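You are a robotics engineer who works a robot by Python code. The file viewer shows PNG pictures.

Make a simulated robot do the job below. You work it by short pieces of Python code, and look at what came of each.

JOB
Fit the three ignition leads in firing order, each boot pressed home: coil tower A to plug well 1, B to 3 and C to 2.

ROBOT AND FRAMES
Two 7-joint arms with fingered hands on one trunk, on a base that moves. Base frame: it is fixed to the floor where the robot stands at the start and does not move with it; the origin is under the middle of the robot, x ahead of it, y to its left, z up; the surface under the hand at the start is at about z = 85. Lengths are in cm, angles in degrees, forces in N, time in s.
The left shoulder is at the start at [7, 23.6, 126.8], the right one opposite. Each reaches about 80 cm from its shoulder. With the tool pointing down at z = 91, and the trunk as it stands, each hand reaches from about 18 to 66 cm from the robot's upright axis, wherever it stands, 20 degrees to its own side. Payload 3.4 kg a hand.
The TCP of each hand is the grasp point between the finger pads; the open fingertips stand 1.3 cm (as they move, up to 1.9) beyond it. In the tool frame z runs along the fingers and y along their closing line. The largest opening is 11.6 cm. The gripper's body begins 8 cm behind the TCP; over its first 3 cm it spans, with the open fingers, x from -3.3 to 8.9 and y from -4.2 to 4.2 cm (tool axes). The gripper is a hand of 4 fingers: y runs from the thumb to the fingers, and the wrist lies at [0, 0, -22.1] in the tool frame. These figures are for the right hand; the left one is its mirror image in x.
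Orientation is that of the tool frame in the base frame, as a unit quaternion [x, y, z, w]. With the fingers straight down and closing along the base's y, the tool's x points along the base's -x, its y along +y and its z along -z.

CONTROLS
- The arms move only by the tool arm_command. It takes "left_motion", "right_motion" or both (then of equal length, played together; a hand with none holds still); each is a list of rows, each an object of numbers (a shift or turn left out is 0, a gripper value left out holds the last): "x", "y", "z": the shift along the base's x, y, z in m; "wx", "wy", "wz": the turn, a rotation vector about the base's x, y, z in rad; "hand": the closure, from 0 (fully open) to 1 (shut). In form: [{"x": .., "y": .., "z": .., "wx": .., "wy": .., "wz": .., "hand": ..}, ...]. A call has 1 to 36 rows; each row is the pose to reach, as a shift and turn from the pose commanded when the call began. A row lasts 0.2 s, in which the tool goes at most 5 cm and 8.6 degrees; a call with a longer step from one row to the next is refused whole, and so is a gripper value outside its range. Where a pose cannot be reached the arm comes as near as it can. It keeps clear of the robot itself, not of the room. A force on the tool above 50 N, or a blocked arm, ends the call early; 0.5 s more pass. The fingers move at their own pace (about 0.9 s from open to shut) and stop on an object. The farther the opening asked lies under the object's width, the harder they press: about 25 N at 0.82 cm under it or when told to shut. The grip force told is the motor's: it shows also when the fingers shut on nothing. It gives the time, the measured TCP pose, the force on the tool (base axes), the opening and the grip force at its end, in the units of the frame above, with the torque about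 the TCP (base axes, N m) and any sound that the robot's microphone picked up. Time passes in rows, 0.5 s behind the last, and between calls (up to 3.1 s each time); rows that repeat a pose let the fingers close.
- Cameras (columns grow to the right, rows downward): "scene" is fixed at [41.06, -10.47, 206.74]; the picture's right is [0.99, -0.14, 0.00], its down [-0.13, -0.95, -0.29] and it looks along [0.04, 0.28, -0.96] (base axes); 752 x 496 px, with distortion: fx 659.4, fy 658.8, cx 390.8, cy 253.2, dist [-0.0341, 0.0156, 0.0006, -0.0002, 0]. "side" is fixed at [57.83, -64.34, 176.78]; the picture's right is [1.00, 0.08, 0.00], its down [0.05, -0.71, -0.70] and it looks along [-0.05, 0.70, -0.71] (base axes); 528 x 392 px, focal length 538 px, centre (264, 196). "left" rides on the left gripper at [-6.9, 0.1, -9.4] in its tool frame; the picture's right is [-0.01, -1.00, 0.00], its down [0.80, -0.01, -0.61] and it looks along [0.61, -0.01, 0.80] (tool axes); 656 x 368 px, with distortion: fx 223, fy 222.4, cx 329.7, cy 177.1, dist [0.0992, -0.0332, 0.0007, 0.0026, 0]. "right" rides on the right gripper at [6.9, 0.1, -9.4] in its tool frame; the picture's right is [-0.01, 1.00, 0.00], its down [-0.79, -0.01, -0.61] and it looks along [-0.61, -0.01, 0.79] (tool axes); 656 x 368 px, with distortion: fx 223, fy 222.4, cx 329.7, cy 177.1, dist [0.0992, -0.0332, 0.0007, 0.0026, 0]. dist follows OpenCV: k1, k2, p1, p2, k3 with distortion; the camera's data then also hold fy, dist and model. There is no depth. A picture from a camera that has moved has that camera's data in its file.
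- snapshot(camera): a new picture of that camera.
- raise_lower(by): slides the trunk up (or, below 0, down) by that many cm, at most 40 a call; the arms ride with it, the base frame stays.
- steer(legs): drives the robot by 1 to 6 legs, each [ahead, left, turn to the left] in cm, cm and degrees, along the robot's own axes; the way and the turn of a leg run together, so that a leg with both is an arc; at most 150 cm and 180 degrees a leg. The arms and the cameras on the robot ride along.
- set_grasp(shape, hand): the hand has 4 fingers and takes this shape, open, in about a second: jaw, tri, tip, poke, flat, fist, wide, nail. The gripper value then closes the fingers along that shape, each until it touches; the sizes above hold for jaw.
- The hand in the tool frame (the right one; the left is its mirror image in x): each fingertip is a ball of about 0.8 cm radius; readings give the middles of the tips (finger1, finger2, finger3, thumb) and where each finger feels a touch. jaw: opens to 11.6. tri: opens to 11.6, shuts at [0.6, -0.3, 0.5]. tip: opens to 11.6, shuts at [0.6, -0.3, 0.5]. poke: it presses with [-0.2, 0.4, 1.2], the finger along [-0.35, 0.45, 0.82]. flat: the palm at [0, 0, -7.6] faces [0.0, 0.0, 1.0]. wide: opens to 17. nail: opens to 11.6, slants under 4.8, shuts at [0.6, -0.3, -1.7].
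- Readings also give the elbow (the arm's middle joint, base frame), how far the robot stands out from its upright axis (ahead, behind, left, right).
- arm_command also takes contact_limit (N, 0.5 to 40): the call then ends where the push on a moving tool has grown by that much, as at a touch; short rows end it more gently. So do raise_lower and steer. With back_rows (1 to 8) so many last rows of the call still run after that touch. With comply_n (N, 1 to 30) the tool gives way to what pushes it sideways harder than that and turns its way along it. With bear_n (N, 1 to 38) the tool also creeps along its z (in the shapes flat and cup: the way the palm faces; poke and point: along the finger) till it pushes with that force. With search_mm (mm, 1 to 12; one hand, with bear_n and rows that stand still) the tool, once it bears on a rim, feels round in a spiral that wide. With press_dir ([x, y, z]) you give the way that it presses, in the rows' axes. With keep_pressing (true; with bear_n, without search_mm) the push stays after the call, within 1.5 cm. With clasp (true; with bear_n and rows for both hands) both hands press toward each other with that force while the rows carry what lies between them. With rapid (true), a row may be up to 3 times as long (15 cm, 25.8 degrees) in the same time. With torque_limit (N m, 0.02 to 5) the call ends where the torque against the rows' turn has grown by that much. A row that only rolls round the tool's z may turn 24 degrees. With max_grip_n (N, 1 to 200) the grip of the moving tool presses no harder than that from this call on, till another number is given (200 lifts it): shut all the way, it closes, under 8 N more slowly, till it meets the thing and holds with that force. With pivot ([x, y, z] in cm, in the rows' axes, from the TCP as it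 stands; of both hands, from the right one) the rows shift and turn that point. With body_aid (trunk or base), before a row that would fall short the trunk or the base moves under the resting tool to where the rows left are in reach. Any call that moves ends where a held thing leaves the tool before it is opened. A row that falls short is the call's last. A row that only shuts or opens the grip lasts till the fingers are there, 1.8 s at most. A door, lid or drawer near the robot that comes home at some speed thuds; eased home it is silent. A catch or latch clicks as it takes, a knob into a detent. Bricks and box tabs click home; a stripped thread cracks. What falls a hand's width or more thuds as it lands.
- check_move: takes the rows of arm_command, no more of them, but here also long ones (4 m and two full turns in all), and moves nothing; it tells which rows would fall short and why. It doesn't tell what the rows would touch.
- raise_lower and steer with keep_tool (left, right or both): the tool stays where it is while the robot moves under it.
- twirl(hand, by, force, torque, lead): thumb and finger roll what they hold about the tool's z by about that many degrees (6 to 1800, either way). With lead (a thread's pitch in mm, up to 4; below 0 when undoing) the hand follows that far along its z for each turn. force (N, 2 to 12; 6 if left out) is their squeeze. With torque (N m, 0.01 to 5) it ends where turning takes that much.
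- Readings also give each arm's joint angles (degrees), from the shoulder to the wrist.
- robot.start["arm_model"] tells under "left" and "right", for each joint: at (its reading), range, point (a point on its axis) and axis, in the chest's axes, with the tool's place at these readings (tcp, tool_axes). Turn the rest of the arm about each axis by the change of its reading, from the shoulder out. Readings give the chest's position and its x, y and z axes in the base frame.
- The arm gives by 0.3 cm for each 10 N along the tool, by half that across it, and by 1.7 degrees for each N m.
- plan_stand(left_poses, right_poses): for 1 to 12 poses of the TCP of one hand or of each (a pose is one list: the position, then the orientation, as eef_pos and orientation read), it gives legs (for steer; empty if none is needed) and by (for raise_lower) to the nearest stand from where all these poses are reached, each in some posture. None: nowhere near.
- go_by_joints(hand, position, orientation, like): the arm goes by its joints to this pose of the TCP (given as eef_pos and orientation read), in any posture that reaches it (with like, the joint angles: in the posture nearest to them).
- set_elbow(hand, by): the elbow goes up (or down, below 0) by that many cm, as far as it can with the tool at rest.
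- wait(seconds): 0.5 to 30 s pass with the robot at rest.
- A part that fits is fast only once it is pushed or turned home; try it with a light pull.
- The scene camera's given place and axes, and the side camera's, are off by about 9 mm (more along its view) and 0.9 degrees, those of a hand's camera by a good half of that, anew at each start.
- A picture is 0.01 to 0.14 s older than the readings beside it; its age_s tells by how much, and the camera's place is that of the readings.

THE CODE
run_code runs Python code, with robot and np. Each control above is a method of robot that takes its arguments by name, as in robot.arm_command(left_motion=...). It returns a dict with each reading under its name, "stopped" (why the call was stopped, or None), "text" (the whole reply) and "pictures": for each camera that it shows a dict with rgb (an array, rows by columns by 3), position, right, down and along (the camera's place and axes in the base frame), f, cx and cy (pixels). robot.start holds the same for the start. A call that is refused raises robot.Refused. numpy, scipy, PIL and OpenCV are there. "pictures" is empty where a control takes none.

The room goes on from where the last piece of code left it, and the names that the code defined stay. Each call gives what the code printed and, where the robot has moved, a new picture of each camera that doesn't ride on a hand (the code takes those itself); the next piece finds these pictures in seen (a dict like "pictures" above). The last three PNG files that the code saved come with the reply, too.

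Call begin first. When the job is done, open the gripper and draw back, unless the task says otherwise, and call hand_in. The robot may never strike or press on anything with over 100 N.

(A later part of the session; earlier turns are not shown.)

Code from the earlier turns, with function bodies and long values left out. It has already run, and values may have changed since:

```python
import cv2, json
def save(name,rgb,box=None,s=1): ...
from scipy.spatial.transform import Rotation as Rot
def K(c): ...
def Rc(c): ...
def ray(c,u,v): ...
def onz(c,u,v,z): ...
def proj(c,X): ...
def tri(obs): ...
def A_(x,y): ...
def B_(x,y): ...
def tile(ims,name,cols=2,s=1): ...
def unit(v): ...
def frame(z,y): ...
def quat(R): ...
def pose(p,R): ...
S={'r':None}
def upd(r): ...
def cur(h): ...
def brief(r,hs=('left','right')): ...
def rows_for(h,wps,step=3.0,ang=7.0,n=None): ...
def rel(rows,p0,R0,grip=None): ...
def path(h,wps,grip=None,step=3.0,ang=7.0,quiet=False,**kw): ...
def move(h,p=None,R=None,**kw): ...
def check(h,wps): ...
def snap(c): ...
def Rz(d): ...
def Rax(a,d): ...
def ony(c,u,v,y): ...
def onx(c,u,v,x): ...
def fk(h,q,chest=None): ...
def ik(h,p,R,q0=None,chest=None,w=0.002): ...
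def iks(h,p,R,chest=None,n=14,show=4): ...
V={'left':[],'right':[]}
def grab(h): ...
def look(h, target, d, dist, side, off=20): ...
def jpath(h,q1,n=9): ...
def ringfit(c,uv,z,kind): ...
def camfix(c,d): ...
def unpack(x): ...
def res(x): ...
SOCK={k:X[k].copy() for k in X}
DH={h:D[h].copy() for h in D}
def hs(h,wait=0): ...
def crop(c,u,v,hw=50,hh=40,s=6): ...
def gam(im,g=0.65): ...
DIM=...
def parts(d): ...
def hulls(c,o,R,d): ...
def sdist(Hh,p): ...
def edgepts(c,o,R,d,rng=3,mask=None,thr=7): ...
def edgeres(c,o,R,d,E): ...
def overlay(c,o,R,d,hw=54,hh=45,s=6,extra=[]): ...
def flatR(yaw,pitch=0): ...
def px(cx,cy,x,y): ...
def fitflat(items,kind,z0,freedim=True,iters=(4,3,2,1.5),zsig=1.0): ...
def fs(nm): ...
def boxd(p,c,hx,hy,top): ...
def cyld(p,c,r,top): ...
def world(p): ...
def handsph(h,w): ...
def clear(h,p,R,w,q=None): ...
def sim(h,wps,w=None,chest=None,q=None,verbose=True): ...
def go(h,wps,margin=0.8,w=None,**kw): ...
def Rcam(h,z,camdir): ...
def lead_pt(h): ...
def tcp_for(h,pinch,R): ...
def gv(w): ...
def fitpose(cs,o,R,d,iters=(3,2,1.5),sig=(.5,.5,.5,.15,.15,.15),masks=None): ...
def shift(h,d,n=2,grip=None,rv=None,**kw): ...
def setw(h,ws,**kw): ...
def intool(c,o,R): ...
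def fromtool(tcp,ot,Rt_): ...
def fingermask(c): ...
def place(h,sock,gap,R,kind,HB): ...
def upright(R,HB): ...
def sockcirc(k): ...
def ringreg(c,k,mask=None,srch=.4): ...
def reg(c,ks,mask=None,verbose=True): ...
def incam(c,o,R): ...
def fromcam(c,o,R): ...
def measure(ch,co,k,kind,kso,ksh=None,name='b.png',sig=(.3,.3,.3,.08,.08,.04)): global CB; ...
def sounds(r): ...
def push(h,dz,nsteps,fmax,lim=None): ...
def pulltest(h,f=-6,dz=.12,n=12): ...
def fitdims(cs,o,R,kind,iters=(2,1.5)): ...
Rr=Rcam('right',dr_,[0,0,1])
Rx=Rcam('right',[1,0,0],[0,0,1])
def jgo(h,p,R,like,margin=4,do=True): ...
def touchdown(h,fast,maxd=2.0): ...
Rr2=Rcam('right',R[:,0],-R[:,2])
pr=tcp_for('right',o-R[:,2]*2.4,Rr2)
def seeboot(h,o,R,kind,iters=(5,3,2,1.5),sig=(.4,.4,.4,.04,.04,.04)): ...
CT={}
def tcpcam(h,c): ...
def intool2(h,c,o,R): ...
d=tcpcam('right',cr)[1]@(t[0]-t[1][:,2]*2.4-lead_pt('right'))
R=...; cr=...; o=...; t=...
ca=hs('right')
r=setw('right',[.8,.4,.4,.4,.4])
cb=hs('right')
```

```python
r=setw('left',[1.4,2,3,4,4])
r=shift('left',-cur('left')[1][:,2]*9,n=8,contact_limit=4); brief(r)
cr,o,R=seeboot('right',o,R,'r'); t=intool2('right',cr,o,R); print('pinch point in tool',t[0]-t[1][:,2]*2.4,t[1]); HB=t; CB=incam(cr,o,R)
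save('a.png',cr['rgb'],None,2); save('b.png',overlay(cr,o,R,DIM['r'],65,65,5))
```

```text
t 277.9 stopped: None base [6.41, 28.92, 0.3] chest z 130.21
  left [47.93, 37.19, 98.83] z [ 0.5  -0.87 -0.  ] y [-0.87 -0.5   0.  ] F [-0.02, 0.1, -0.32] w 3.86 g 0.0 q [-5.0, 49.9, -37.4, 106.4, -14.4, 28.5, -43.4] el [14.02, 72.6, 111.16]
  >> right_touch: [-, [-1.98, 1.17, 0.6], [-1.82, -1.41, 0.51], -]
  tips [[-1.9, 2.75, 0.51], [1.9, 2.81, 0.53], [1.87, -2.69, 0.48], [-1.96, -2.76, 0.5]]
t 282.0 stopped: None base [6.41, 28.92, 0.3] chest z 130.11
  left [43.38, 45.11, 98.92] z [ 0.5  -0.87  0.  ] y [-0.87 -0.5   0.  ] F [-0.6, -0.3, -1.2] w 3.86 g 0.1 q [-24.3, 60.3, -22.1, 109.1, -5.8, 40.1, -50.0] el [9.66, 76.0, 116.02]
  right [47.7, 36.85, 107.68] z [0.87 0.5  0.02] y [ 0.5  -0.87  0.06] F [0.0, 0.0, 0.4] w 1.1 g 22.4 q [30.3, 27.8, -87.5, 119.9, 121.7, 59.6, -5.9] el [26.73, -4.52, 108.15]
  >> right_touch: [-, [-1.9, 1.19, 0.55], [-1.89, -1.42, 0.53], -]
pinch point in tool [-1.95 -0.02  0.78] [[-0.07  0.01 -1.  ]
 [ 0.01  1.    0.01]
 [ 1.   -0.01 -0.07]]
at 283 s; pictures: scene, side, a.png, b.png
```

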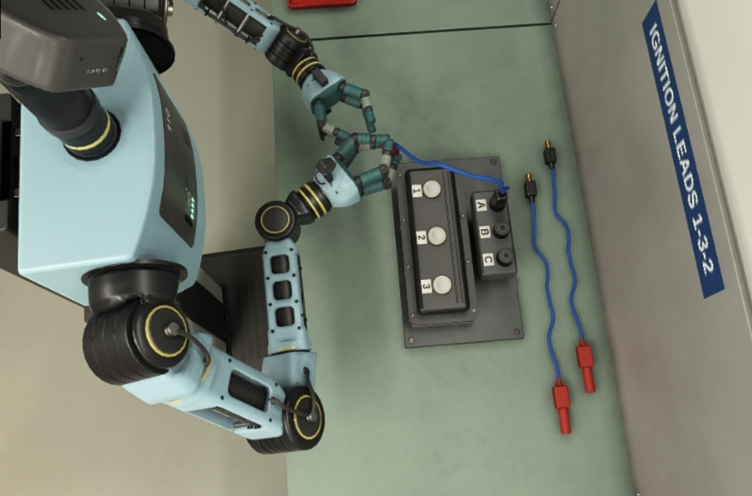

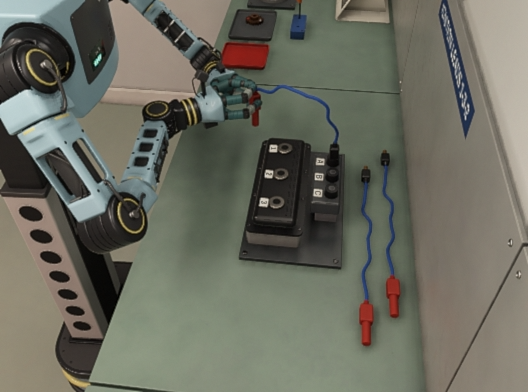

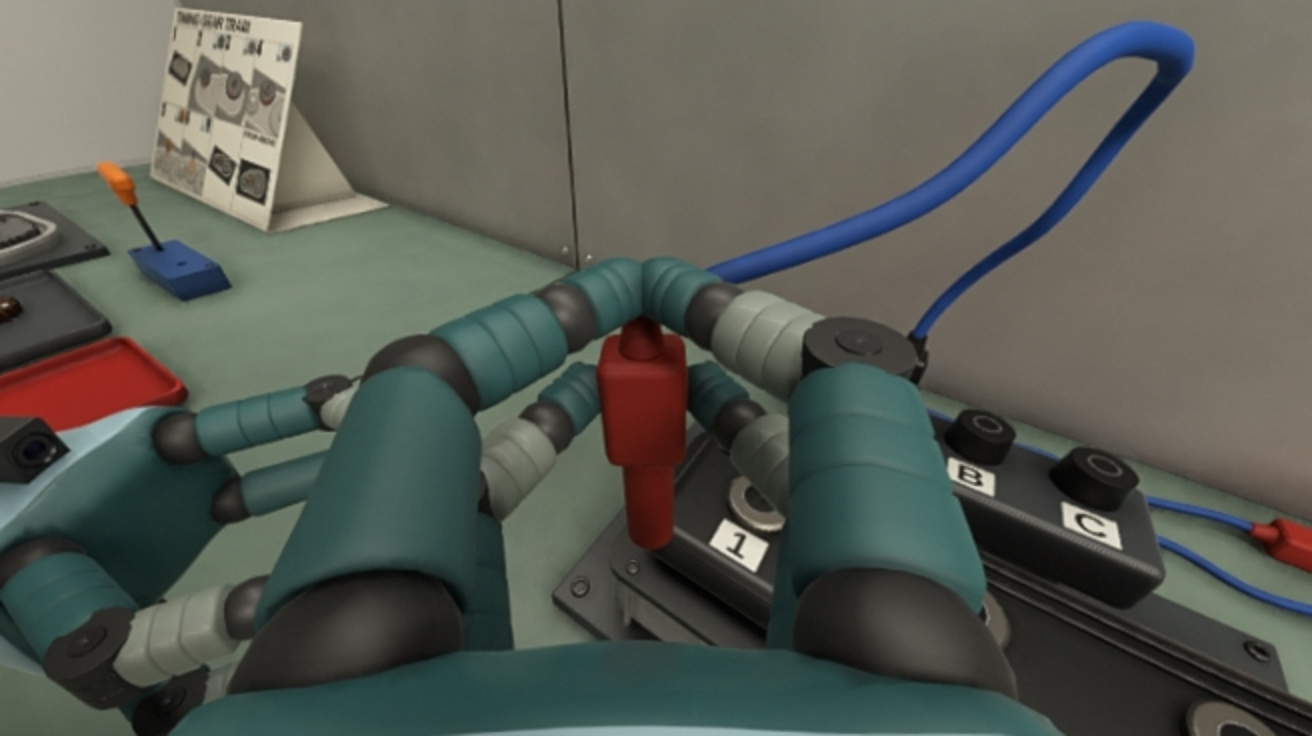

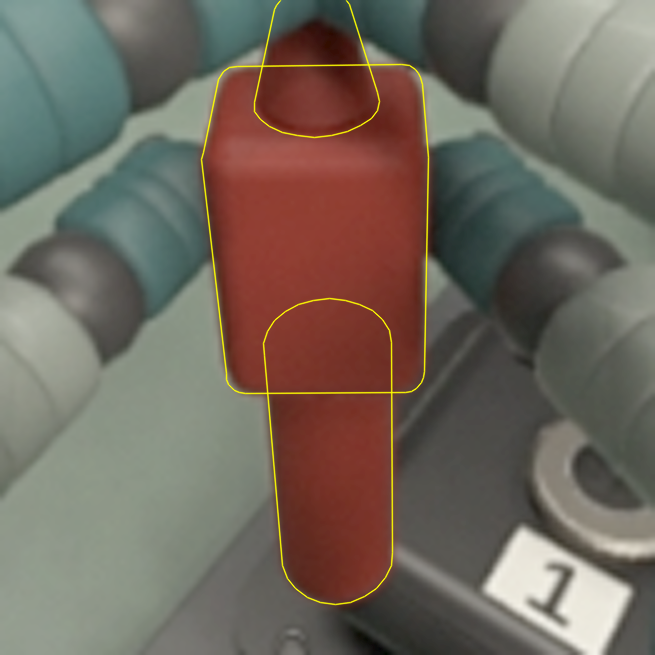

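```python
p,R=look('left',SOCK['w1']+[0,0,3],[-.3,.88,.36],24,[0,0,-1],33); print(p,R[:,2])
pl_,Rl_=cur('left')
wp=[(pl_+[0,4,2],None),(p,R)]; sim('left',wp)
go('left',wp)
Rr3=upright(Rr,(HB[0],frame([-1,.01,-.045],[0,1,0]))); pt=place('right','w1',1.3,Rr3,'r',HB); print(pt,Rr3[:,2])
sim('right',[(pt+[0,0,1.5],Rr3),(pt,Rr3)])
go('right',[(pt+[0,0,1.5],Rr3),(pt,Rr3)],step=1.2)
setw('left',[7,9,9])
cr=hs('right',.6); cl=hs('left')
tile([cr['rgb'],cl['rgb']],'a.png')
o,R,cs=measure(cr,cl,'w1','r',['w1'])
```

```text
[ 51.95  44.23 102.87] [ 0.19 -0.55 -0.81]
   [ 43.4  49.1 100.9] q [-32.  67. -13. 109.  -1.  45. -50.] err 0.0 clear (5.91, 'table', 'cam')
   [ 52.   44.2 102.9] q [ 36.  60. -44. 115. -96.  65.  59.] err 0.0 clear (8.52, 'cover', 'tip')
t 287.1 stopped: None base [6.42, 28.92, 0.3] chest z 130.09
  left [51.96, 44.25, 102.75] z [ 0.19 -0.55 -0.81] y [-0.95 -0.32 -0.  ] F [0.1, -0.7, 0.1] w 3.86 g 0.1 q [41.0, 62.7, -51.2, 116.1, -94.6, 61.1, 60.2] el [24.32, 76.12, 120.7]
  >> right_touch: [-, [-1.88, 1.14, 0.54], [-1.88, -1.41, 0.46], -]
[ 55.    33.16 104.84] [0.87 0.5  0.04]
   [ 55.   33.2 106.3] q [ 35.  33. -82. 112. 121.  48.  10.] err 0.0 clear (7.53, 'cover', 'box')
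   [ 55.   33.2 104.8] q [ 34.  32. -83. 109. 118.  48.  13.] err 0.0 clear (6.32, 'cover', 'box')
t 289.7 stopped: None base [6.41, 28.92, 0.3] chest z 130.29
  right [54.89, 33.14, 104.7] z [0.86 0.5  0.05] y [ 0.5  -0.86 -0.  ] F [0.3, 1.2, -0.5] w 1.1 g 22.1 q [33.6, 32.6, -82.8, 109.6, 117.6, 48.1, 11.9] el [27.6, -6.6, 109.81]
  >> right_touch: [-, [-1.88, 1.24, 0.48], [-1.89, -1.42, 0.57], -]
t 291.2 stopped: None base [6.41, 28.92, 0.3] chest z 130.29
  left [51.96, 44.24, 102.78] z [ 0.2  -0.55 -0.81] y [-0.95 -0.33 -0.01] F [-0.15, 0.0, -0.15] w 9.14 g 0.1 q [41.0, 62.8, -51.1, 116.2, -94.5, 61.1, 60.2] el [24.37, 76.22, 120.26]
  >> right_touch: [-, [-1.83, 1.16, 0.44], [-1.84, -1.38, 0.43], -]
  tips [[-1.83, 5.31, 0.55], [1.9, 5.28, 0.48], [1.92, -5.27, 0.49], [-1.88, -5.29, 0.51]]
  reg [('w1', array([-0.02,  0.18]), np.float64(2.85))]
  reg [('w1', array([-0.23,  0.75]), np.float64(2.33))]
tip-socket [-0.52 -0.46  1.26] axis [-0.08 -0.05 -1.  ] front gap 5.69
at 292 s; pictures: scene, side, a.png, b.png
```

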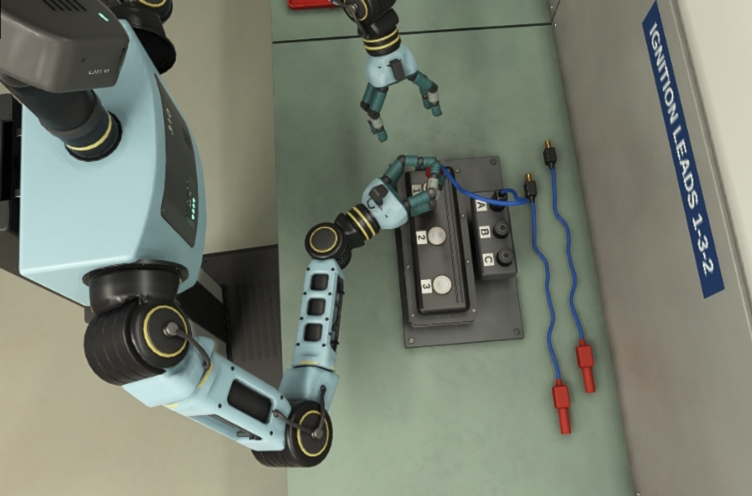

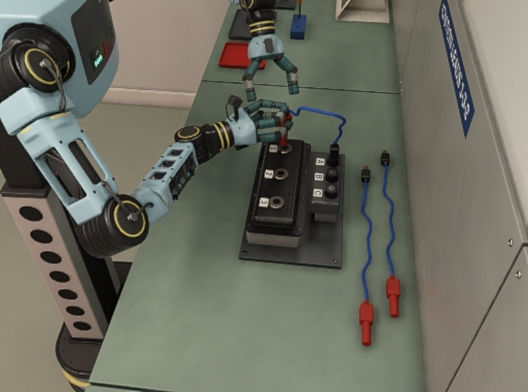

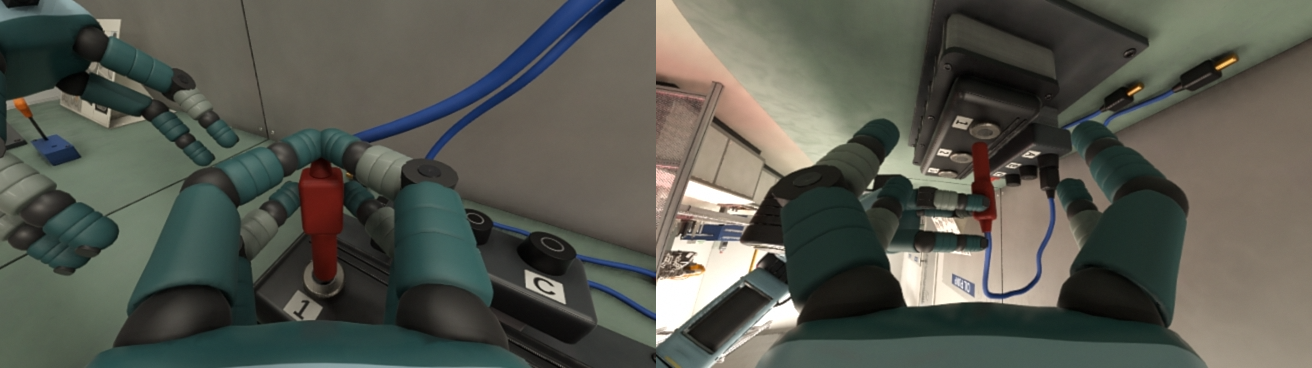

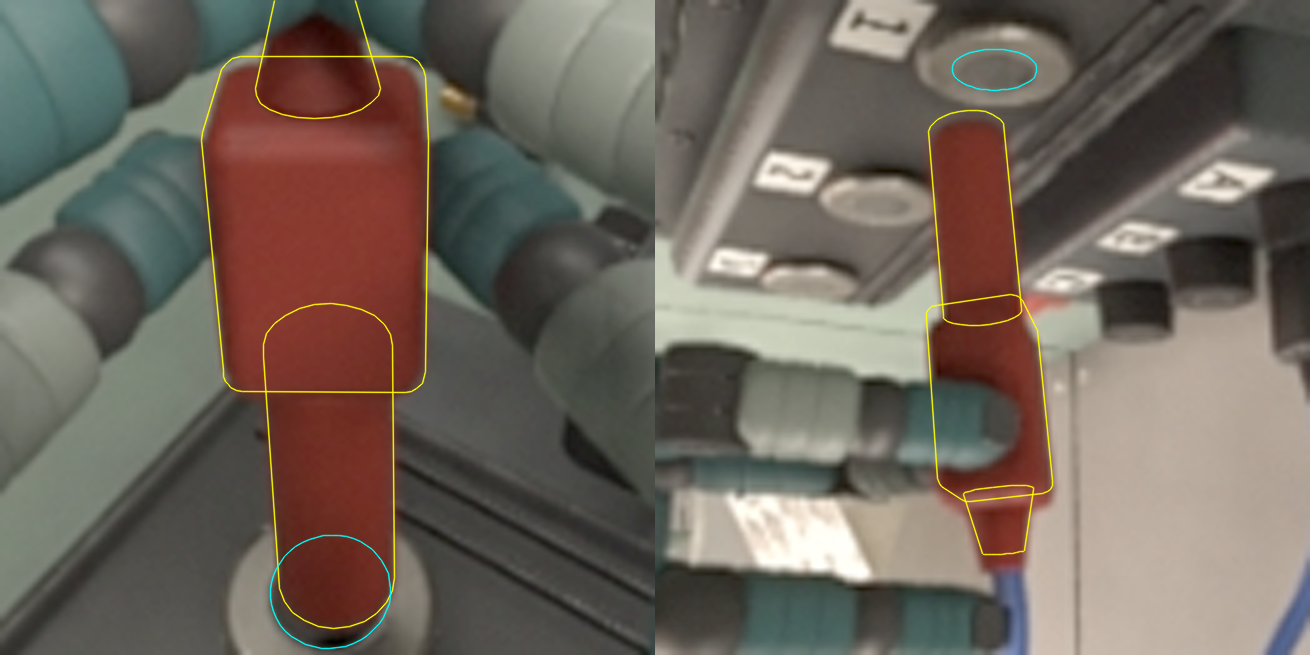

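```python
HB=intool2('right',cs[0],o,R); CB=incam(cs[0],o,R); print(HB)
def correct(h,k,kind,o,R,gap,yaw=0,frac=1.0,n=None,**kw):
    a=R[:,2]; tip=o+a*DIM[kind]['Lp']; ax=np.cross(a,[0,0,-1]); rv=ax*frac
    M=Rz(yaw)@Rot.from_rotvec(rv).as_matrix(); p,Rt=cur(h); arm=p-tip
    d=SOCK[k]+[0,0,gap]-tip+(M@arm-arm); w=Rot.from_matrix(M).as_rotvec()
    n=n or max(2,int(np.linalg.norm(d)/.5),int(np.degrees(np.linalg.norm(w))/2)); print('shift',d,'rot',np.degrees(w))
    return shift(h,d,n=n,rv=w,**kw)
Rn=Rz(-10)@upright(cur('right')[1],HB); pn=place('right','w1',-4.45,Rn,'r',HB); print(pn,Rn[:,2]); sim('right',[(pn+[0,0,5],Rn),(pn,Rn)])
r=correct('right','w1','r',o,R,0.9,yaw=-10); brief(r,['right'])
cr=hs('right',.6); cl=hs('left')
o,R,cs=measure(cr,cl,'w1','r',['w1'])
```

```text
(array([-4.23,  0.01,  0.39]), array([[-0.14,  0.01, -0.99],
       [ 0.04,  1.  ,  0.01],
       [ 0.99, -0.03, -0.14]]))
[54.67 33.2  98.91] [0.93 0.34 0.14]
   [ 54.7  33.2 103.9] q [ 29.  24. -84. 101. 108.  60.  15.] err 0.0 clear (5.29, 'cover', 'palm')
   [54.7 33.2 98.9] q [ 28.  21. -87.  90. 101.  61.  25.] err 0.0 clear (0.53, 'cover', 'prox')
shift [-0.25  0.18 -0.42] rot [ 2.48 -4.93 -9.99]
t 295.2 stopped: None base [6.41, 28.92, 0.3] chest z 130.29
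  right [54.62, 33.43, 104.5] z [0.93 0.34 0.14] y [ 0.35 -0.94 -0.01] F [-0.7, -0.2, 0.0] w 1.1 g 22.6 q [28.6, 24.5, -82.6, 102.5, 107.9, 59.7, 13.4] el [26.3, -3.07, 107.52]
  >> right_touch: [-, [-1.93, 1.2, 0.61], [-1.87, -1.35, 0.49], -]
  reg [('w1', array([0.05, 0.35]), np.float64(3.02))]
  reg [('w1', array([-0.2 ,  0.69]), np.float64(2.07))]
tip-socket [-0.   -0.03  0.91] axis [-0.01 -0.01 -1.  ] front gap 5.36
at 296 s; pictures: scene, side, b.png
```

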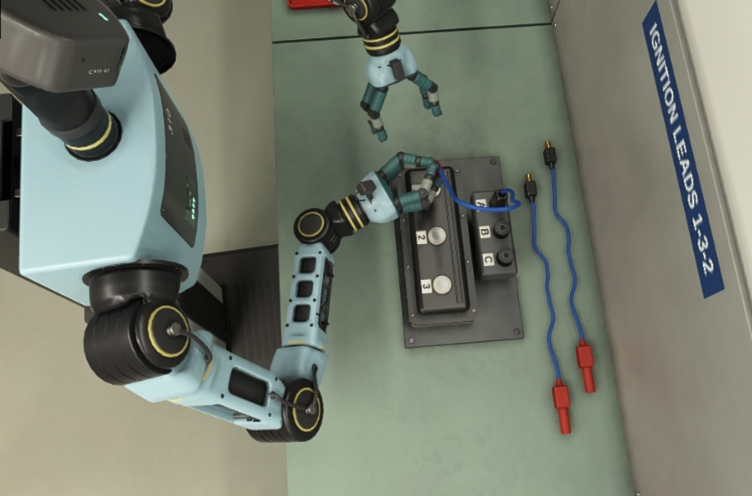

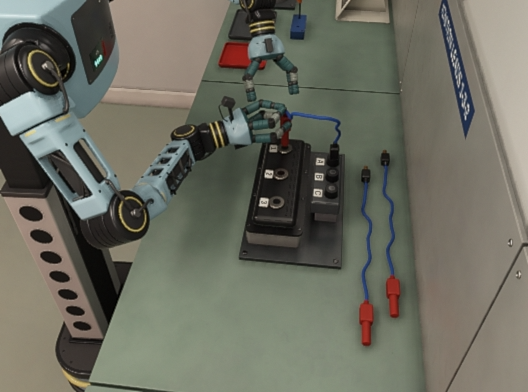

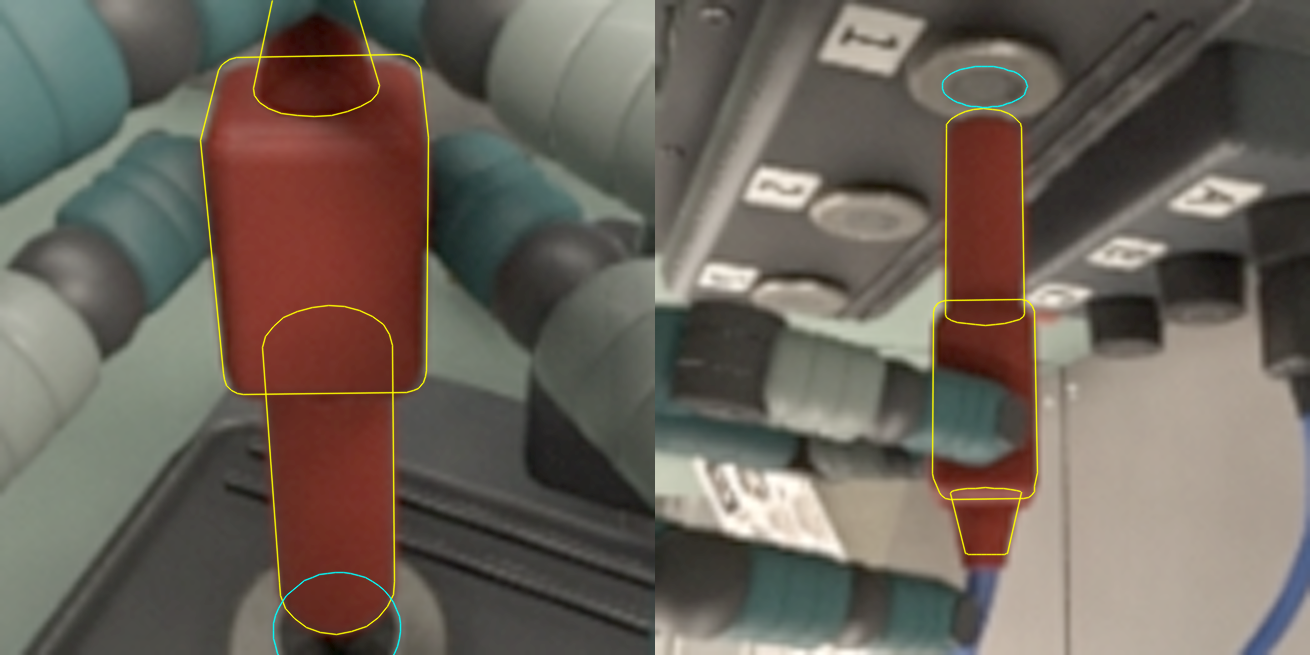

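```python
r=push('right',.5,10,8,lim=8)
cr=hs('right'); cl=hs('left')
tile([gam(crop(cr,325,220,65,65,5)),gam(crop(cl,*proj(cl,SOCK['w1']+[0,0,2.5])[0].round(),54,54))],'b.png')
```

```text
0.5 [54.82, 33.32, 103.85] [-0.07  0.12 -0.59] [-0.05, -0.01, -0.03] 1.1 22.4  []
1.0 [54.72, 33.33, 103.43] [-0.4   0.25 -0.68] [0.0, 0.0, 0.0] 1.1 23.0  []
1.5 [54.76, 33.35, 102.95] [-0.13  0.16 -0.43] [0.0, -0.05, 0.01] 1.1 22.6  []
2.0 [54.79, 33.44, 102.36] [-0.51  0.15 -0.48] [-0.04, -0.02, -0.04] 1.1 22.2  []
2.5 [54.74, 33.45, 101.97] [-0.09  0.32 -0.56] [-0.04, -0.02, 0.02] 1.1 22.4  []
3.0 [54.62, 33.33, 101.65] [-0.38  0.61  4.29] [0.01, -0.04, -0.01] 1.1 22.2  []
3.5 [54.81, 33.39, 101.12] [-0.59  0.38  4.52] [0.0, -0.03, -0.01] 1.1 22.6  []
4.0 [54.8, 33.39, 100.84] [-0.81 -0.42  9.6 ] [0.02, -0.1, 0.0] 1.1 22.4  []
at 308 s; pictures: scene, side, b.png
```

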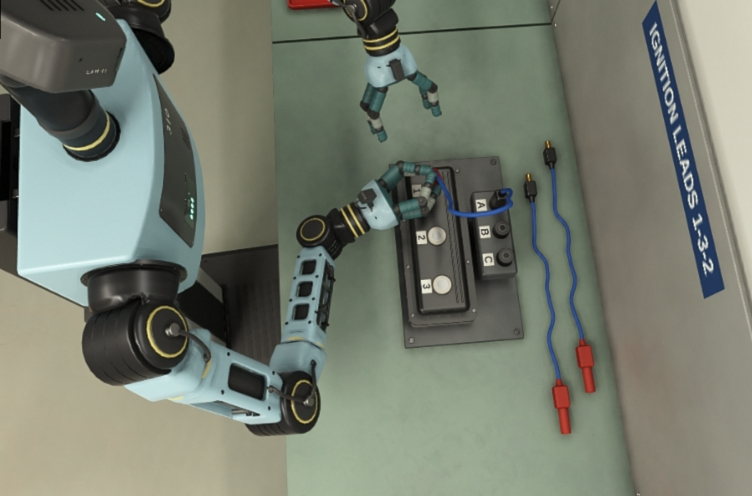

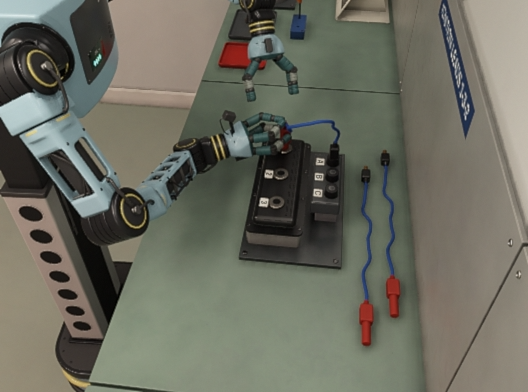

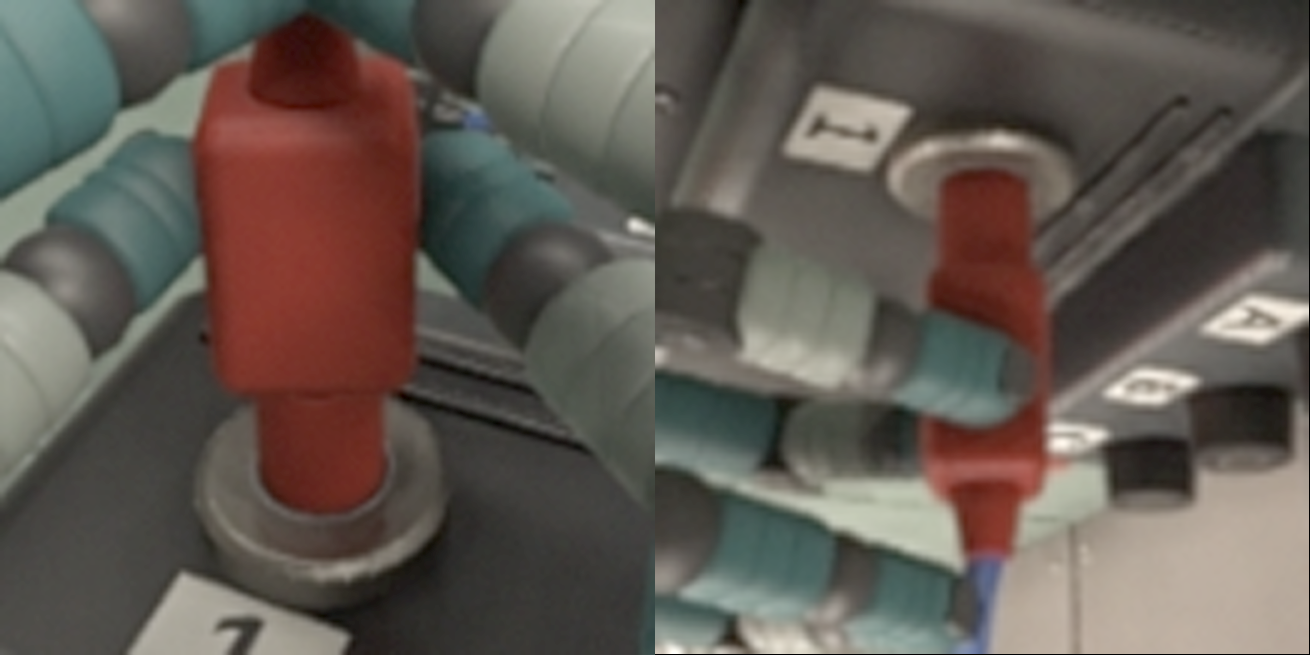

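```python
r=push('right',.2,9,27)
cr=hs('right'); cl=hs('left')
tile([gam(crop(cr,325,220,65,65,5)),gam(crop(cl,*proj(cl,SOCK['w1']+[0,0,2.5])[0].round(),54,54))],'b.png')
```

```text
0.2 [54.84, 33.33, 100.81] [-0.47 -0.56 12.81] [0.01, -0.17, -0.01] 1.1 21.9  []
0.4 [54.79, 33.41, 100.77] [-1.12 -0.79 16.2 ] [0.07, -0.14, -0.04] 1.1 22.7  []
0.6 [54.74, 33.37, 100.63] [-0.95 -0.92 18.7 ] [0.03, -0.16, -0.02] 1.1 22.1  []
0.8 [54.8, 33.28, 100.27] [-1.75 -0.13 15.5 ] [0.08, -0.18, -0.04] 1.1 22.4  []
1.0 [54.7, 33.3, 100.13] [-0.77 -0.61 14.8 ] [0.06, -0.14, -0.03] 1.1 22.1  []
1.2 [54.72, 33.3, 99.81] [-0.71 -0.61 14.81] [-0.01, -0.11, -0.05] 1.1 21.8  []
1.4 [54.83, 33.42, 99.6] [-1.31 -0.88 15.13] [0.02, -0.16, -0.04] 1.1 22.3  []
1.6 [54.75, 33.43, 99.32] [-1.18 -1.04 15.3 ] [-0.01, -0.17, -0.03] 1.1 22.6  []
1.8 [54.66, 33.44, 99.23] [-1.05 -1.75 15.54] [0.01, -0.18, -0.02] 1.1 22.2  []
at 319 s; pictures: scene, side, b.png
```

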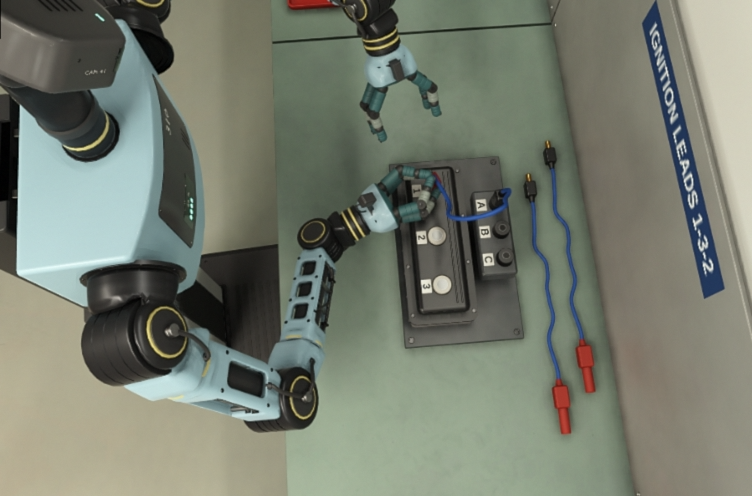

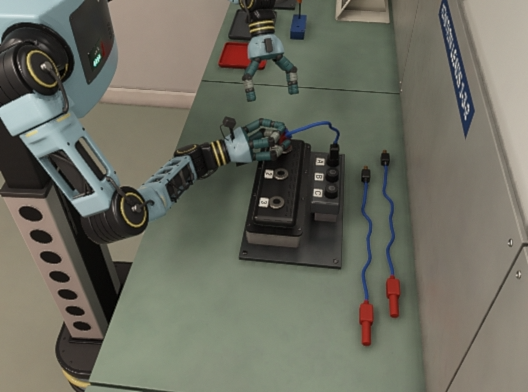

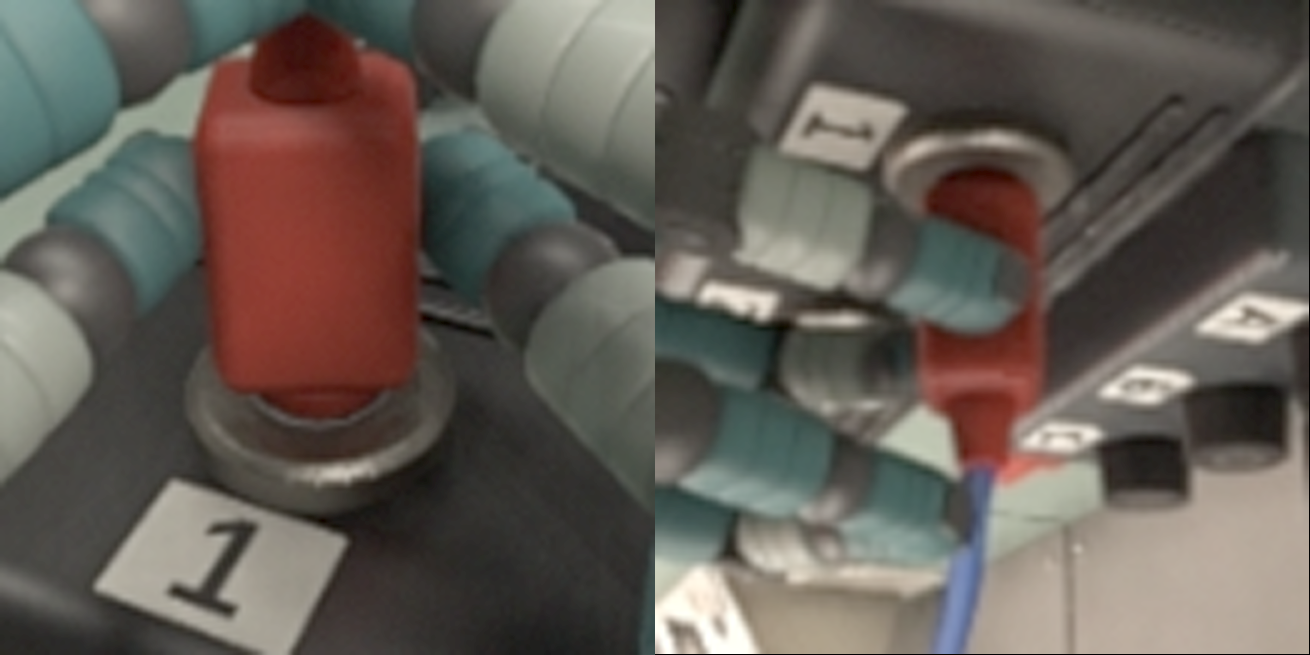

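```python
r=push('right',.2,9,33)
print([l for l in r['text'].split('\n') if 'touch' in l])
cr=hs('right'); cl=hs('left')
tile([gam(crop(cr,325,220,65,65,5)),gam(crop(cl,*proj(cl,SOCK['w1']+[0,0,2.5])[0].round(),54,54))],'b.png')
```

```text
0.2 [54.81, 33.44, 99.08] [-1.53 -1.89 16.03] [-0.01, -0.11, -0.06] 1.1 21.9  []
0.4 [54.7, 33.38, 98.9] [-1.46 -1.71 15.06] [0.0, -0.17, -0.07] 1.1 22.7  ['heard: snap']
['right_touch: [-, [-1.88, 1.24, 0.49], [-1.81, -1.38, 0.46], -]']
at 324 s; pictures: scene, side, b.png
```

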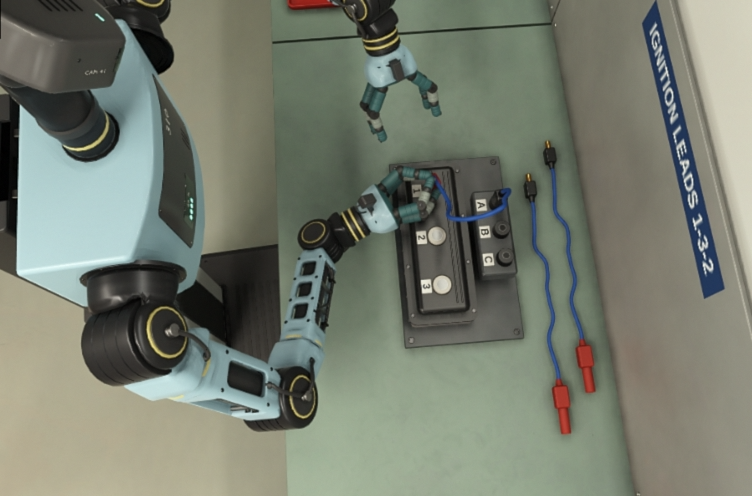

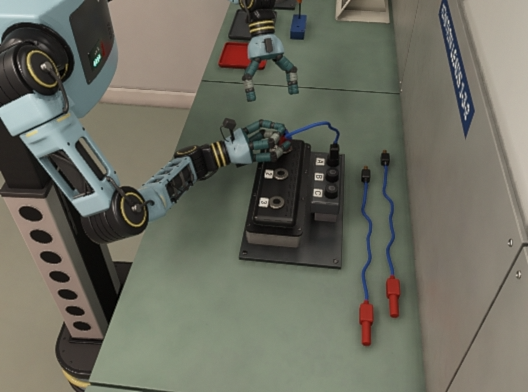

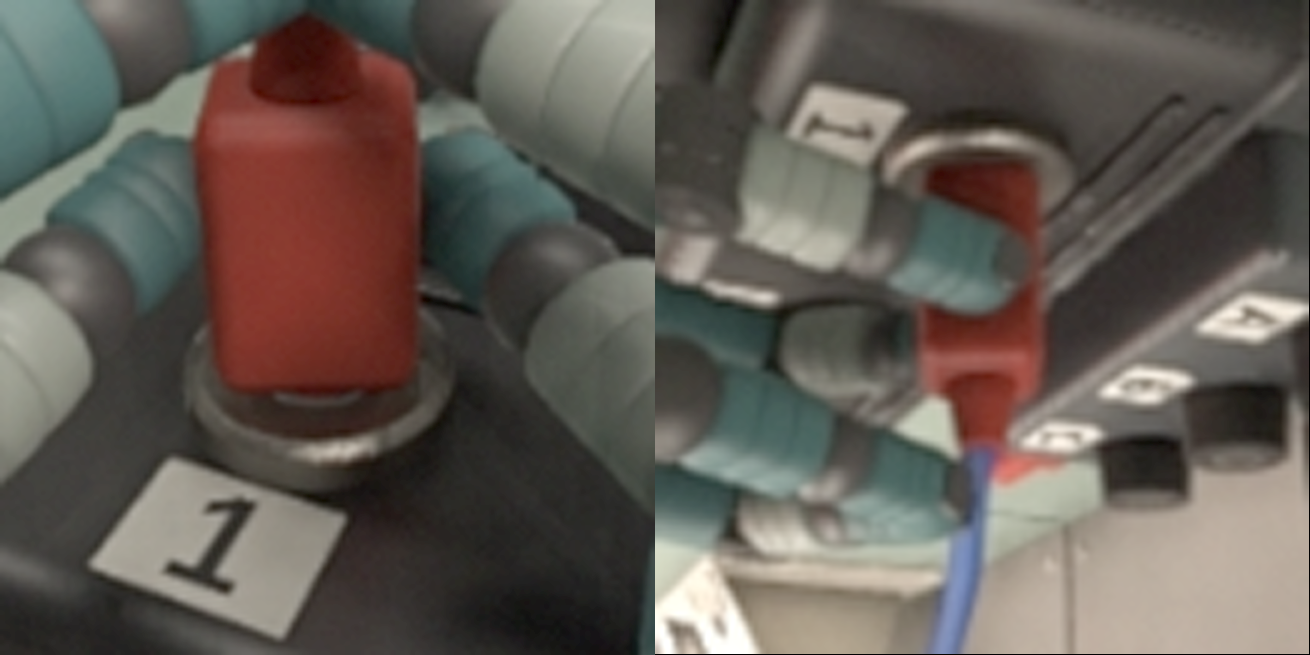

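```python
def unload(h,dz=.15):
    for i in range(12):
        F=np.array(S['r'][h+'_mean force'])[2]
        if F<2.5: break
        d=min(.3,max(.08,F*.025)); upd(robot.arm_command(**{h+'_motion':[dict(z=d/100)]*4}))
    print('unloaded',S['r'][h+'_mean force'],S['r'][h+'_eef_pos'])
r=push('right',.15,5,21)
print([l for l in r['text'].split('\n') if 'touch' in l])
unload('right'); r=pulltest('right',f=-5)
r=push('right',.2,8,16); unload('right')
setw('right',[1.5,2.2,3,4,4.6,4.6])
r=shift('right',-cur('right')[1][:,2]*[8,8,0]+[0,0,1],n=8,contact_limit=4); brief(r,['right'])
FITTED=['A','w1']
cr=hs('right',1); cl=hs('left')
tile([cr['rgb'],cl['rgb']],'a.png',cols=1,s=2)
```

```text
0.15 [54.71, 33.36, 98.86] [-1.69 -1.37 16.39] [0.05, -0.17, -0.03] 1.1 22.5  []
0.3 [54.77, 33.43, 98.68] [-2.22 -1.67 21.59] [0.08, -0.14, -0.04] 1.1 22.7  []
['right_touch: [-, [-1.95, 1.13, 0.49], [-1.96, -1.41, 0.52], -]']
unloaded [-1.84, -0.2, 2.08] [54.66, 33.38, 98.85]
 up 0.12 98.87 [-0.21 -0.31 -0.59] []
 up 0.24 98.85 [-0.3   0.06 -6.96] []
0.2 [54.8, 33.38, 98.81] [-2.47 -0.26 -2.4 ] [-0.04, 0.0, 0.0] 1.1 22.0  []
0.4 [54.76, 33.42, 98.9] [-0.4  -0.05  3.1 ] [0.0, -0.04, -0.02] 1.1 21.9  []
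0.6 [54.76, 33.41, 98.86] [-0.98 -0.54  8.44] [0.03, -0.13, -0.02] 1.1 22.6  []
0.8 [54.71, 33.29, 98.79] [-2.06 -0.7  11.82] [0.05, -0.08, -0.03] 1.1 22.2  []
1.0 [54.69, 33.29, 98.75] [-1.65 -0.88 16.97] [0.09, -0.12, -0.08] 1.13 22.8  []
unloaded [-1.41, 0.07, 0.1] [54.77, 33.43, 98.84]
t 345.0 stopped: None base [6.41, 28.91, 0.3] chest z 130.15
  right [54.88, 33.32, 98.99] z [0.93 0.34 0.14] y [ 0.35 -0.94 -0.01] F [-0.96, 0.59, -0.26] w 4.63 g 0.0 q [27.4, 21.0, -85.7, 90.1, 100.6, 60.8, 24.4] el [26.04, -1.62, 106.74]
  tips [[1.88, 3.42, 0.4], [-1.85, 3.1, 0.52], [-1.9, -3.08, 0.43], [1.88, -3.11, 0.55]]
t 348.7 stopped: None base [6.41, 28.92, 0.3] chest z 130.12
  right [47.34, 30.76, 99.95] z [0.93 0.34 0.14] y [ 0.35 -0.94 -0.01] F [0.2, 0.2, -1.1] w 4.6 g 0.0 q [21.0, 29.7, -89.4, 104.6, 96.7, 67.2, 19.3] el [22.64, -5.35, 106.6]
at 350 s; pictures: scene, side, a.png
```

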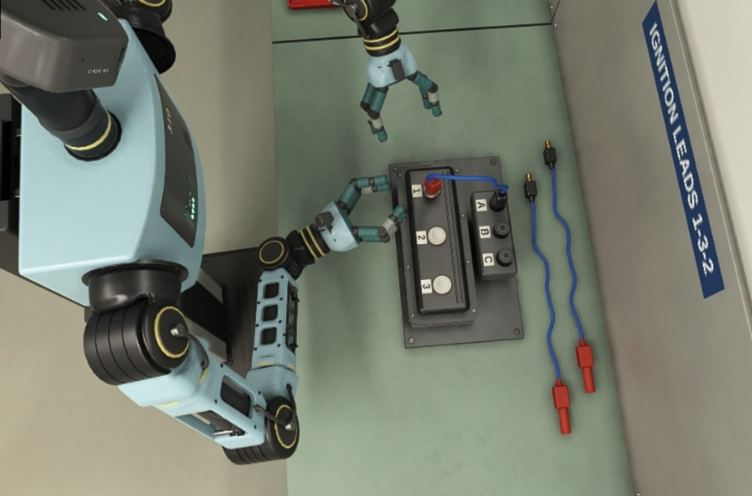

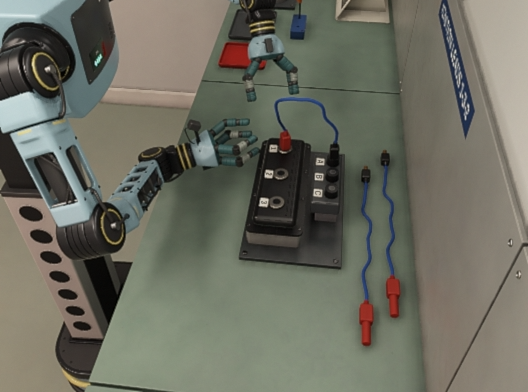

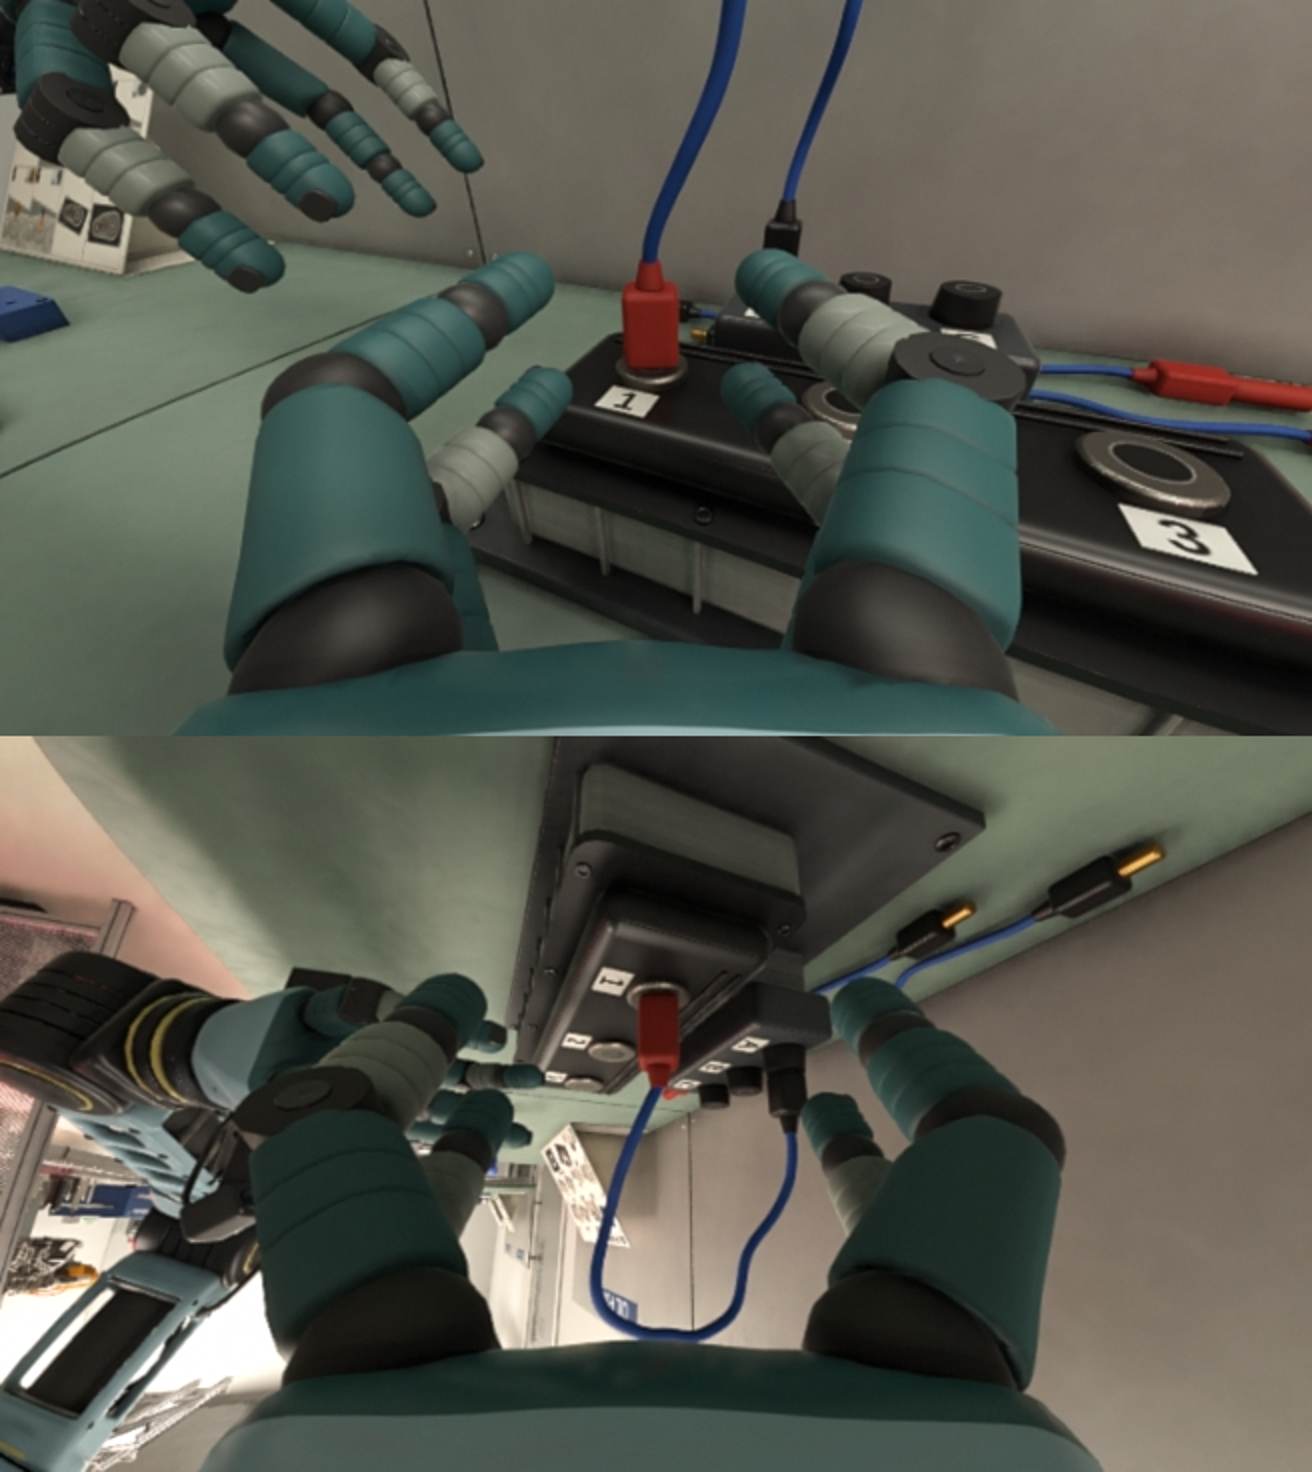

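```python
def bluemask(c):
    hsv=cv2.cvtColor(c['rgb'],cv2.COLOR_RGB2HSV); return (hsv[...,0]>103)&(hsv[...,0]<125)&(hsv[...,1]>110)&(hsv[...,2]>30)
def carve(cs,box,step=.35,dil=1):
    g=np.stack(np.meshgrid(*[np.arange(a,b,step) for a,b in box],indexing='ij'),-1).reshape(-1,3)
    for c in cs:
        m=cv2.dilate(bluemask(c).astype(np.uint8),np.ones((2*dil+1,)*2,np.uint8))>0 if dil else bluemask(c)
        p=np.concatenate([proj(c,g[i:i+200000]) for i in range(0,len(g),200000)]).round().astype(int); ok=(p[:,0]>=0)&(p[:,1]>=0)&(p[:,0]<m.shape[1])&(p[:,1]<m.shape[0])
        g,p=g[ok],p[ok]; g=g[m[p[:,1],p[:,0]]]
    return g
s1,s2=fs('scene'),fs('side')
g=carve([s1,s2],[(50,72),(22,40),(99,120)],step=.5,dil=0)
g=np.unique((g/1.5).round(),axis=0)*1.5; print(len(g),g.min(0),g.max(0)); print(g[g[:,2]>111])
CAB=g
_w0=world
def world(p):
    o=_w0(p)
    if len(CAB): o['cable']=np.linalg.norm(p[:,None]-CAB[None],axis=2).min(1)-.4
    return o
go('left',[([48,58,108],None),([46,62,110],Rcam('left',[0,0,-1],[0,1,0]))])
p,R=cur('right')
go('right',[(p+[-2,-4,5],None),([50,3,109],Rx),([60,-2,110],Rx)])
```

```text
48 [54.  25.5 99. ] [ 67.5  33.  114. ]
[[ 54.   28.5 112.5]
 [ 55.5  27.  112.5]
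 [ 55.5  28.5 112.5]
 [ 57.   27.  112.5]
 [ 57.   27.  114. ]
 [ 57.   28.5 112.5]
 [ 58.5  27.  112.5]
 [ 58.5  27.  114. ]
 [ 58.5  28.5 112.5]
 [ 60.   27.  112.5]
 [ 60.   27.  114. ]
 [ 61.5  27.  112.5]
 [ 61.5  27.  114. ]
 [ 63.   25.5 112.5]
 [ 63.   25.5 114. ]
 [ 63.   27.  112.5]]
t 352.6 stopped: None base [6.41, 28.92, 0.3] chest z 130.12
  left [46.07, 62.1, 110.14] z [ 0.   -0.01 -1.  ] y [-1.  0.  0.] F [0.4, -0.1, -0.1] w 9.15 g 0.1 q [47.3, 75.2, -39.1, 120.1, -94.1, 102.7, 39.6] el [20.88, 78.57, 125.98]
t 356.4 stopped: None base [6.41, 28.92, 0.3] chest z 130.2
  right [59.98, -2.22, 110.0] z [1. 0. 0.] y [ 0.   -1.   -0.01] F [-0.6, -0.7, -0.7] w 4.6 g 0.1 q [29.2, 80.0, -67.9, 123.7, 128.3, 53.6, 32.4] el [18.29, -21.03, 124.26]
at 356 s; pictures: scene, side
```

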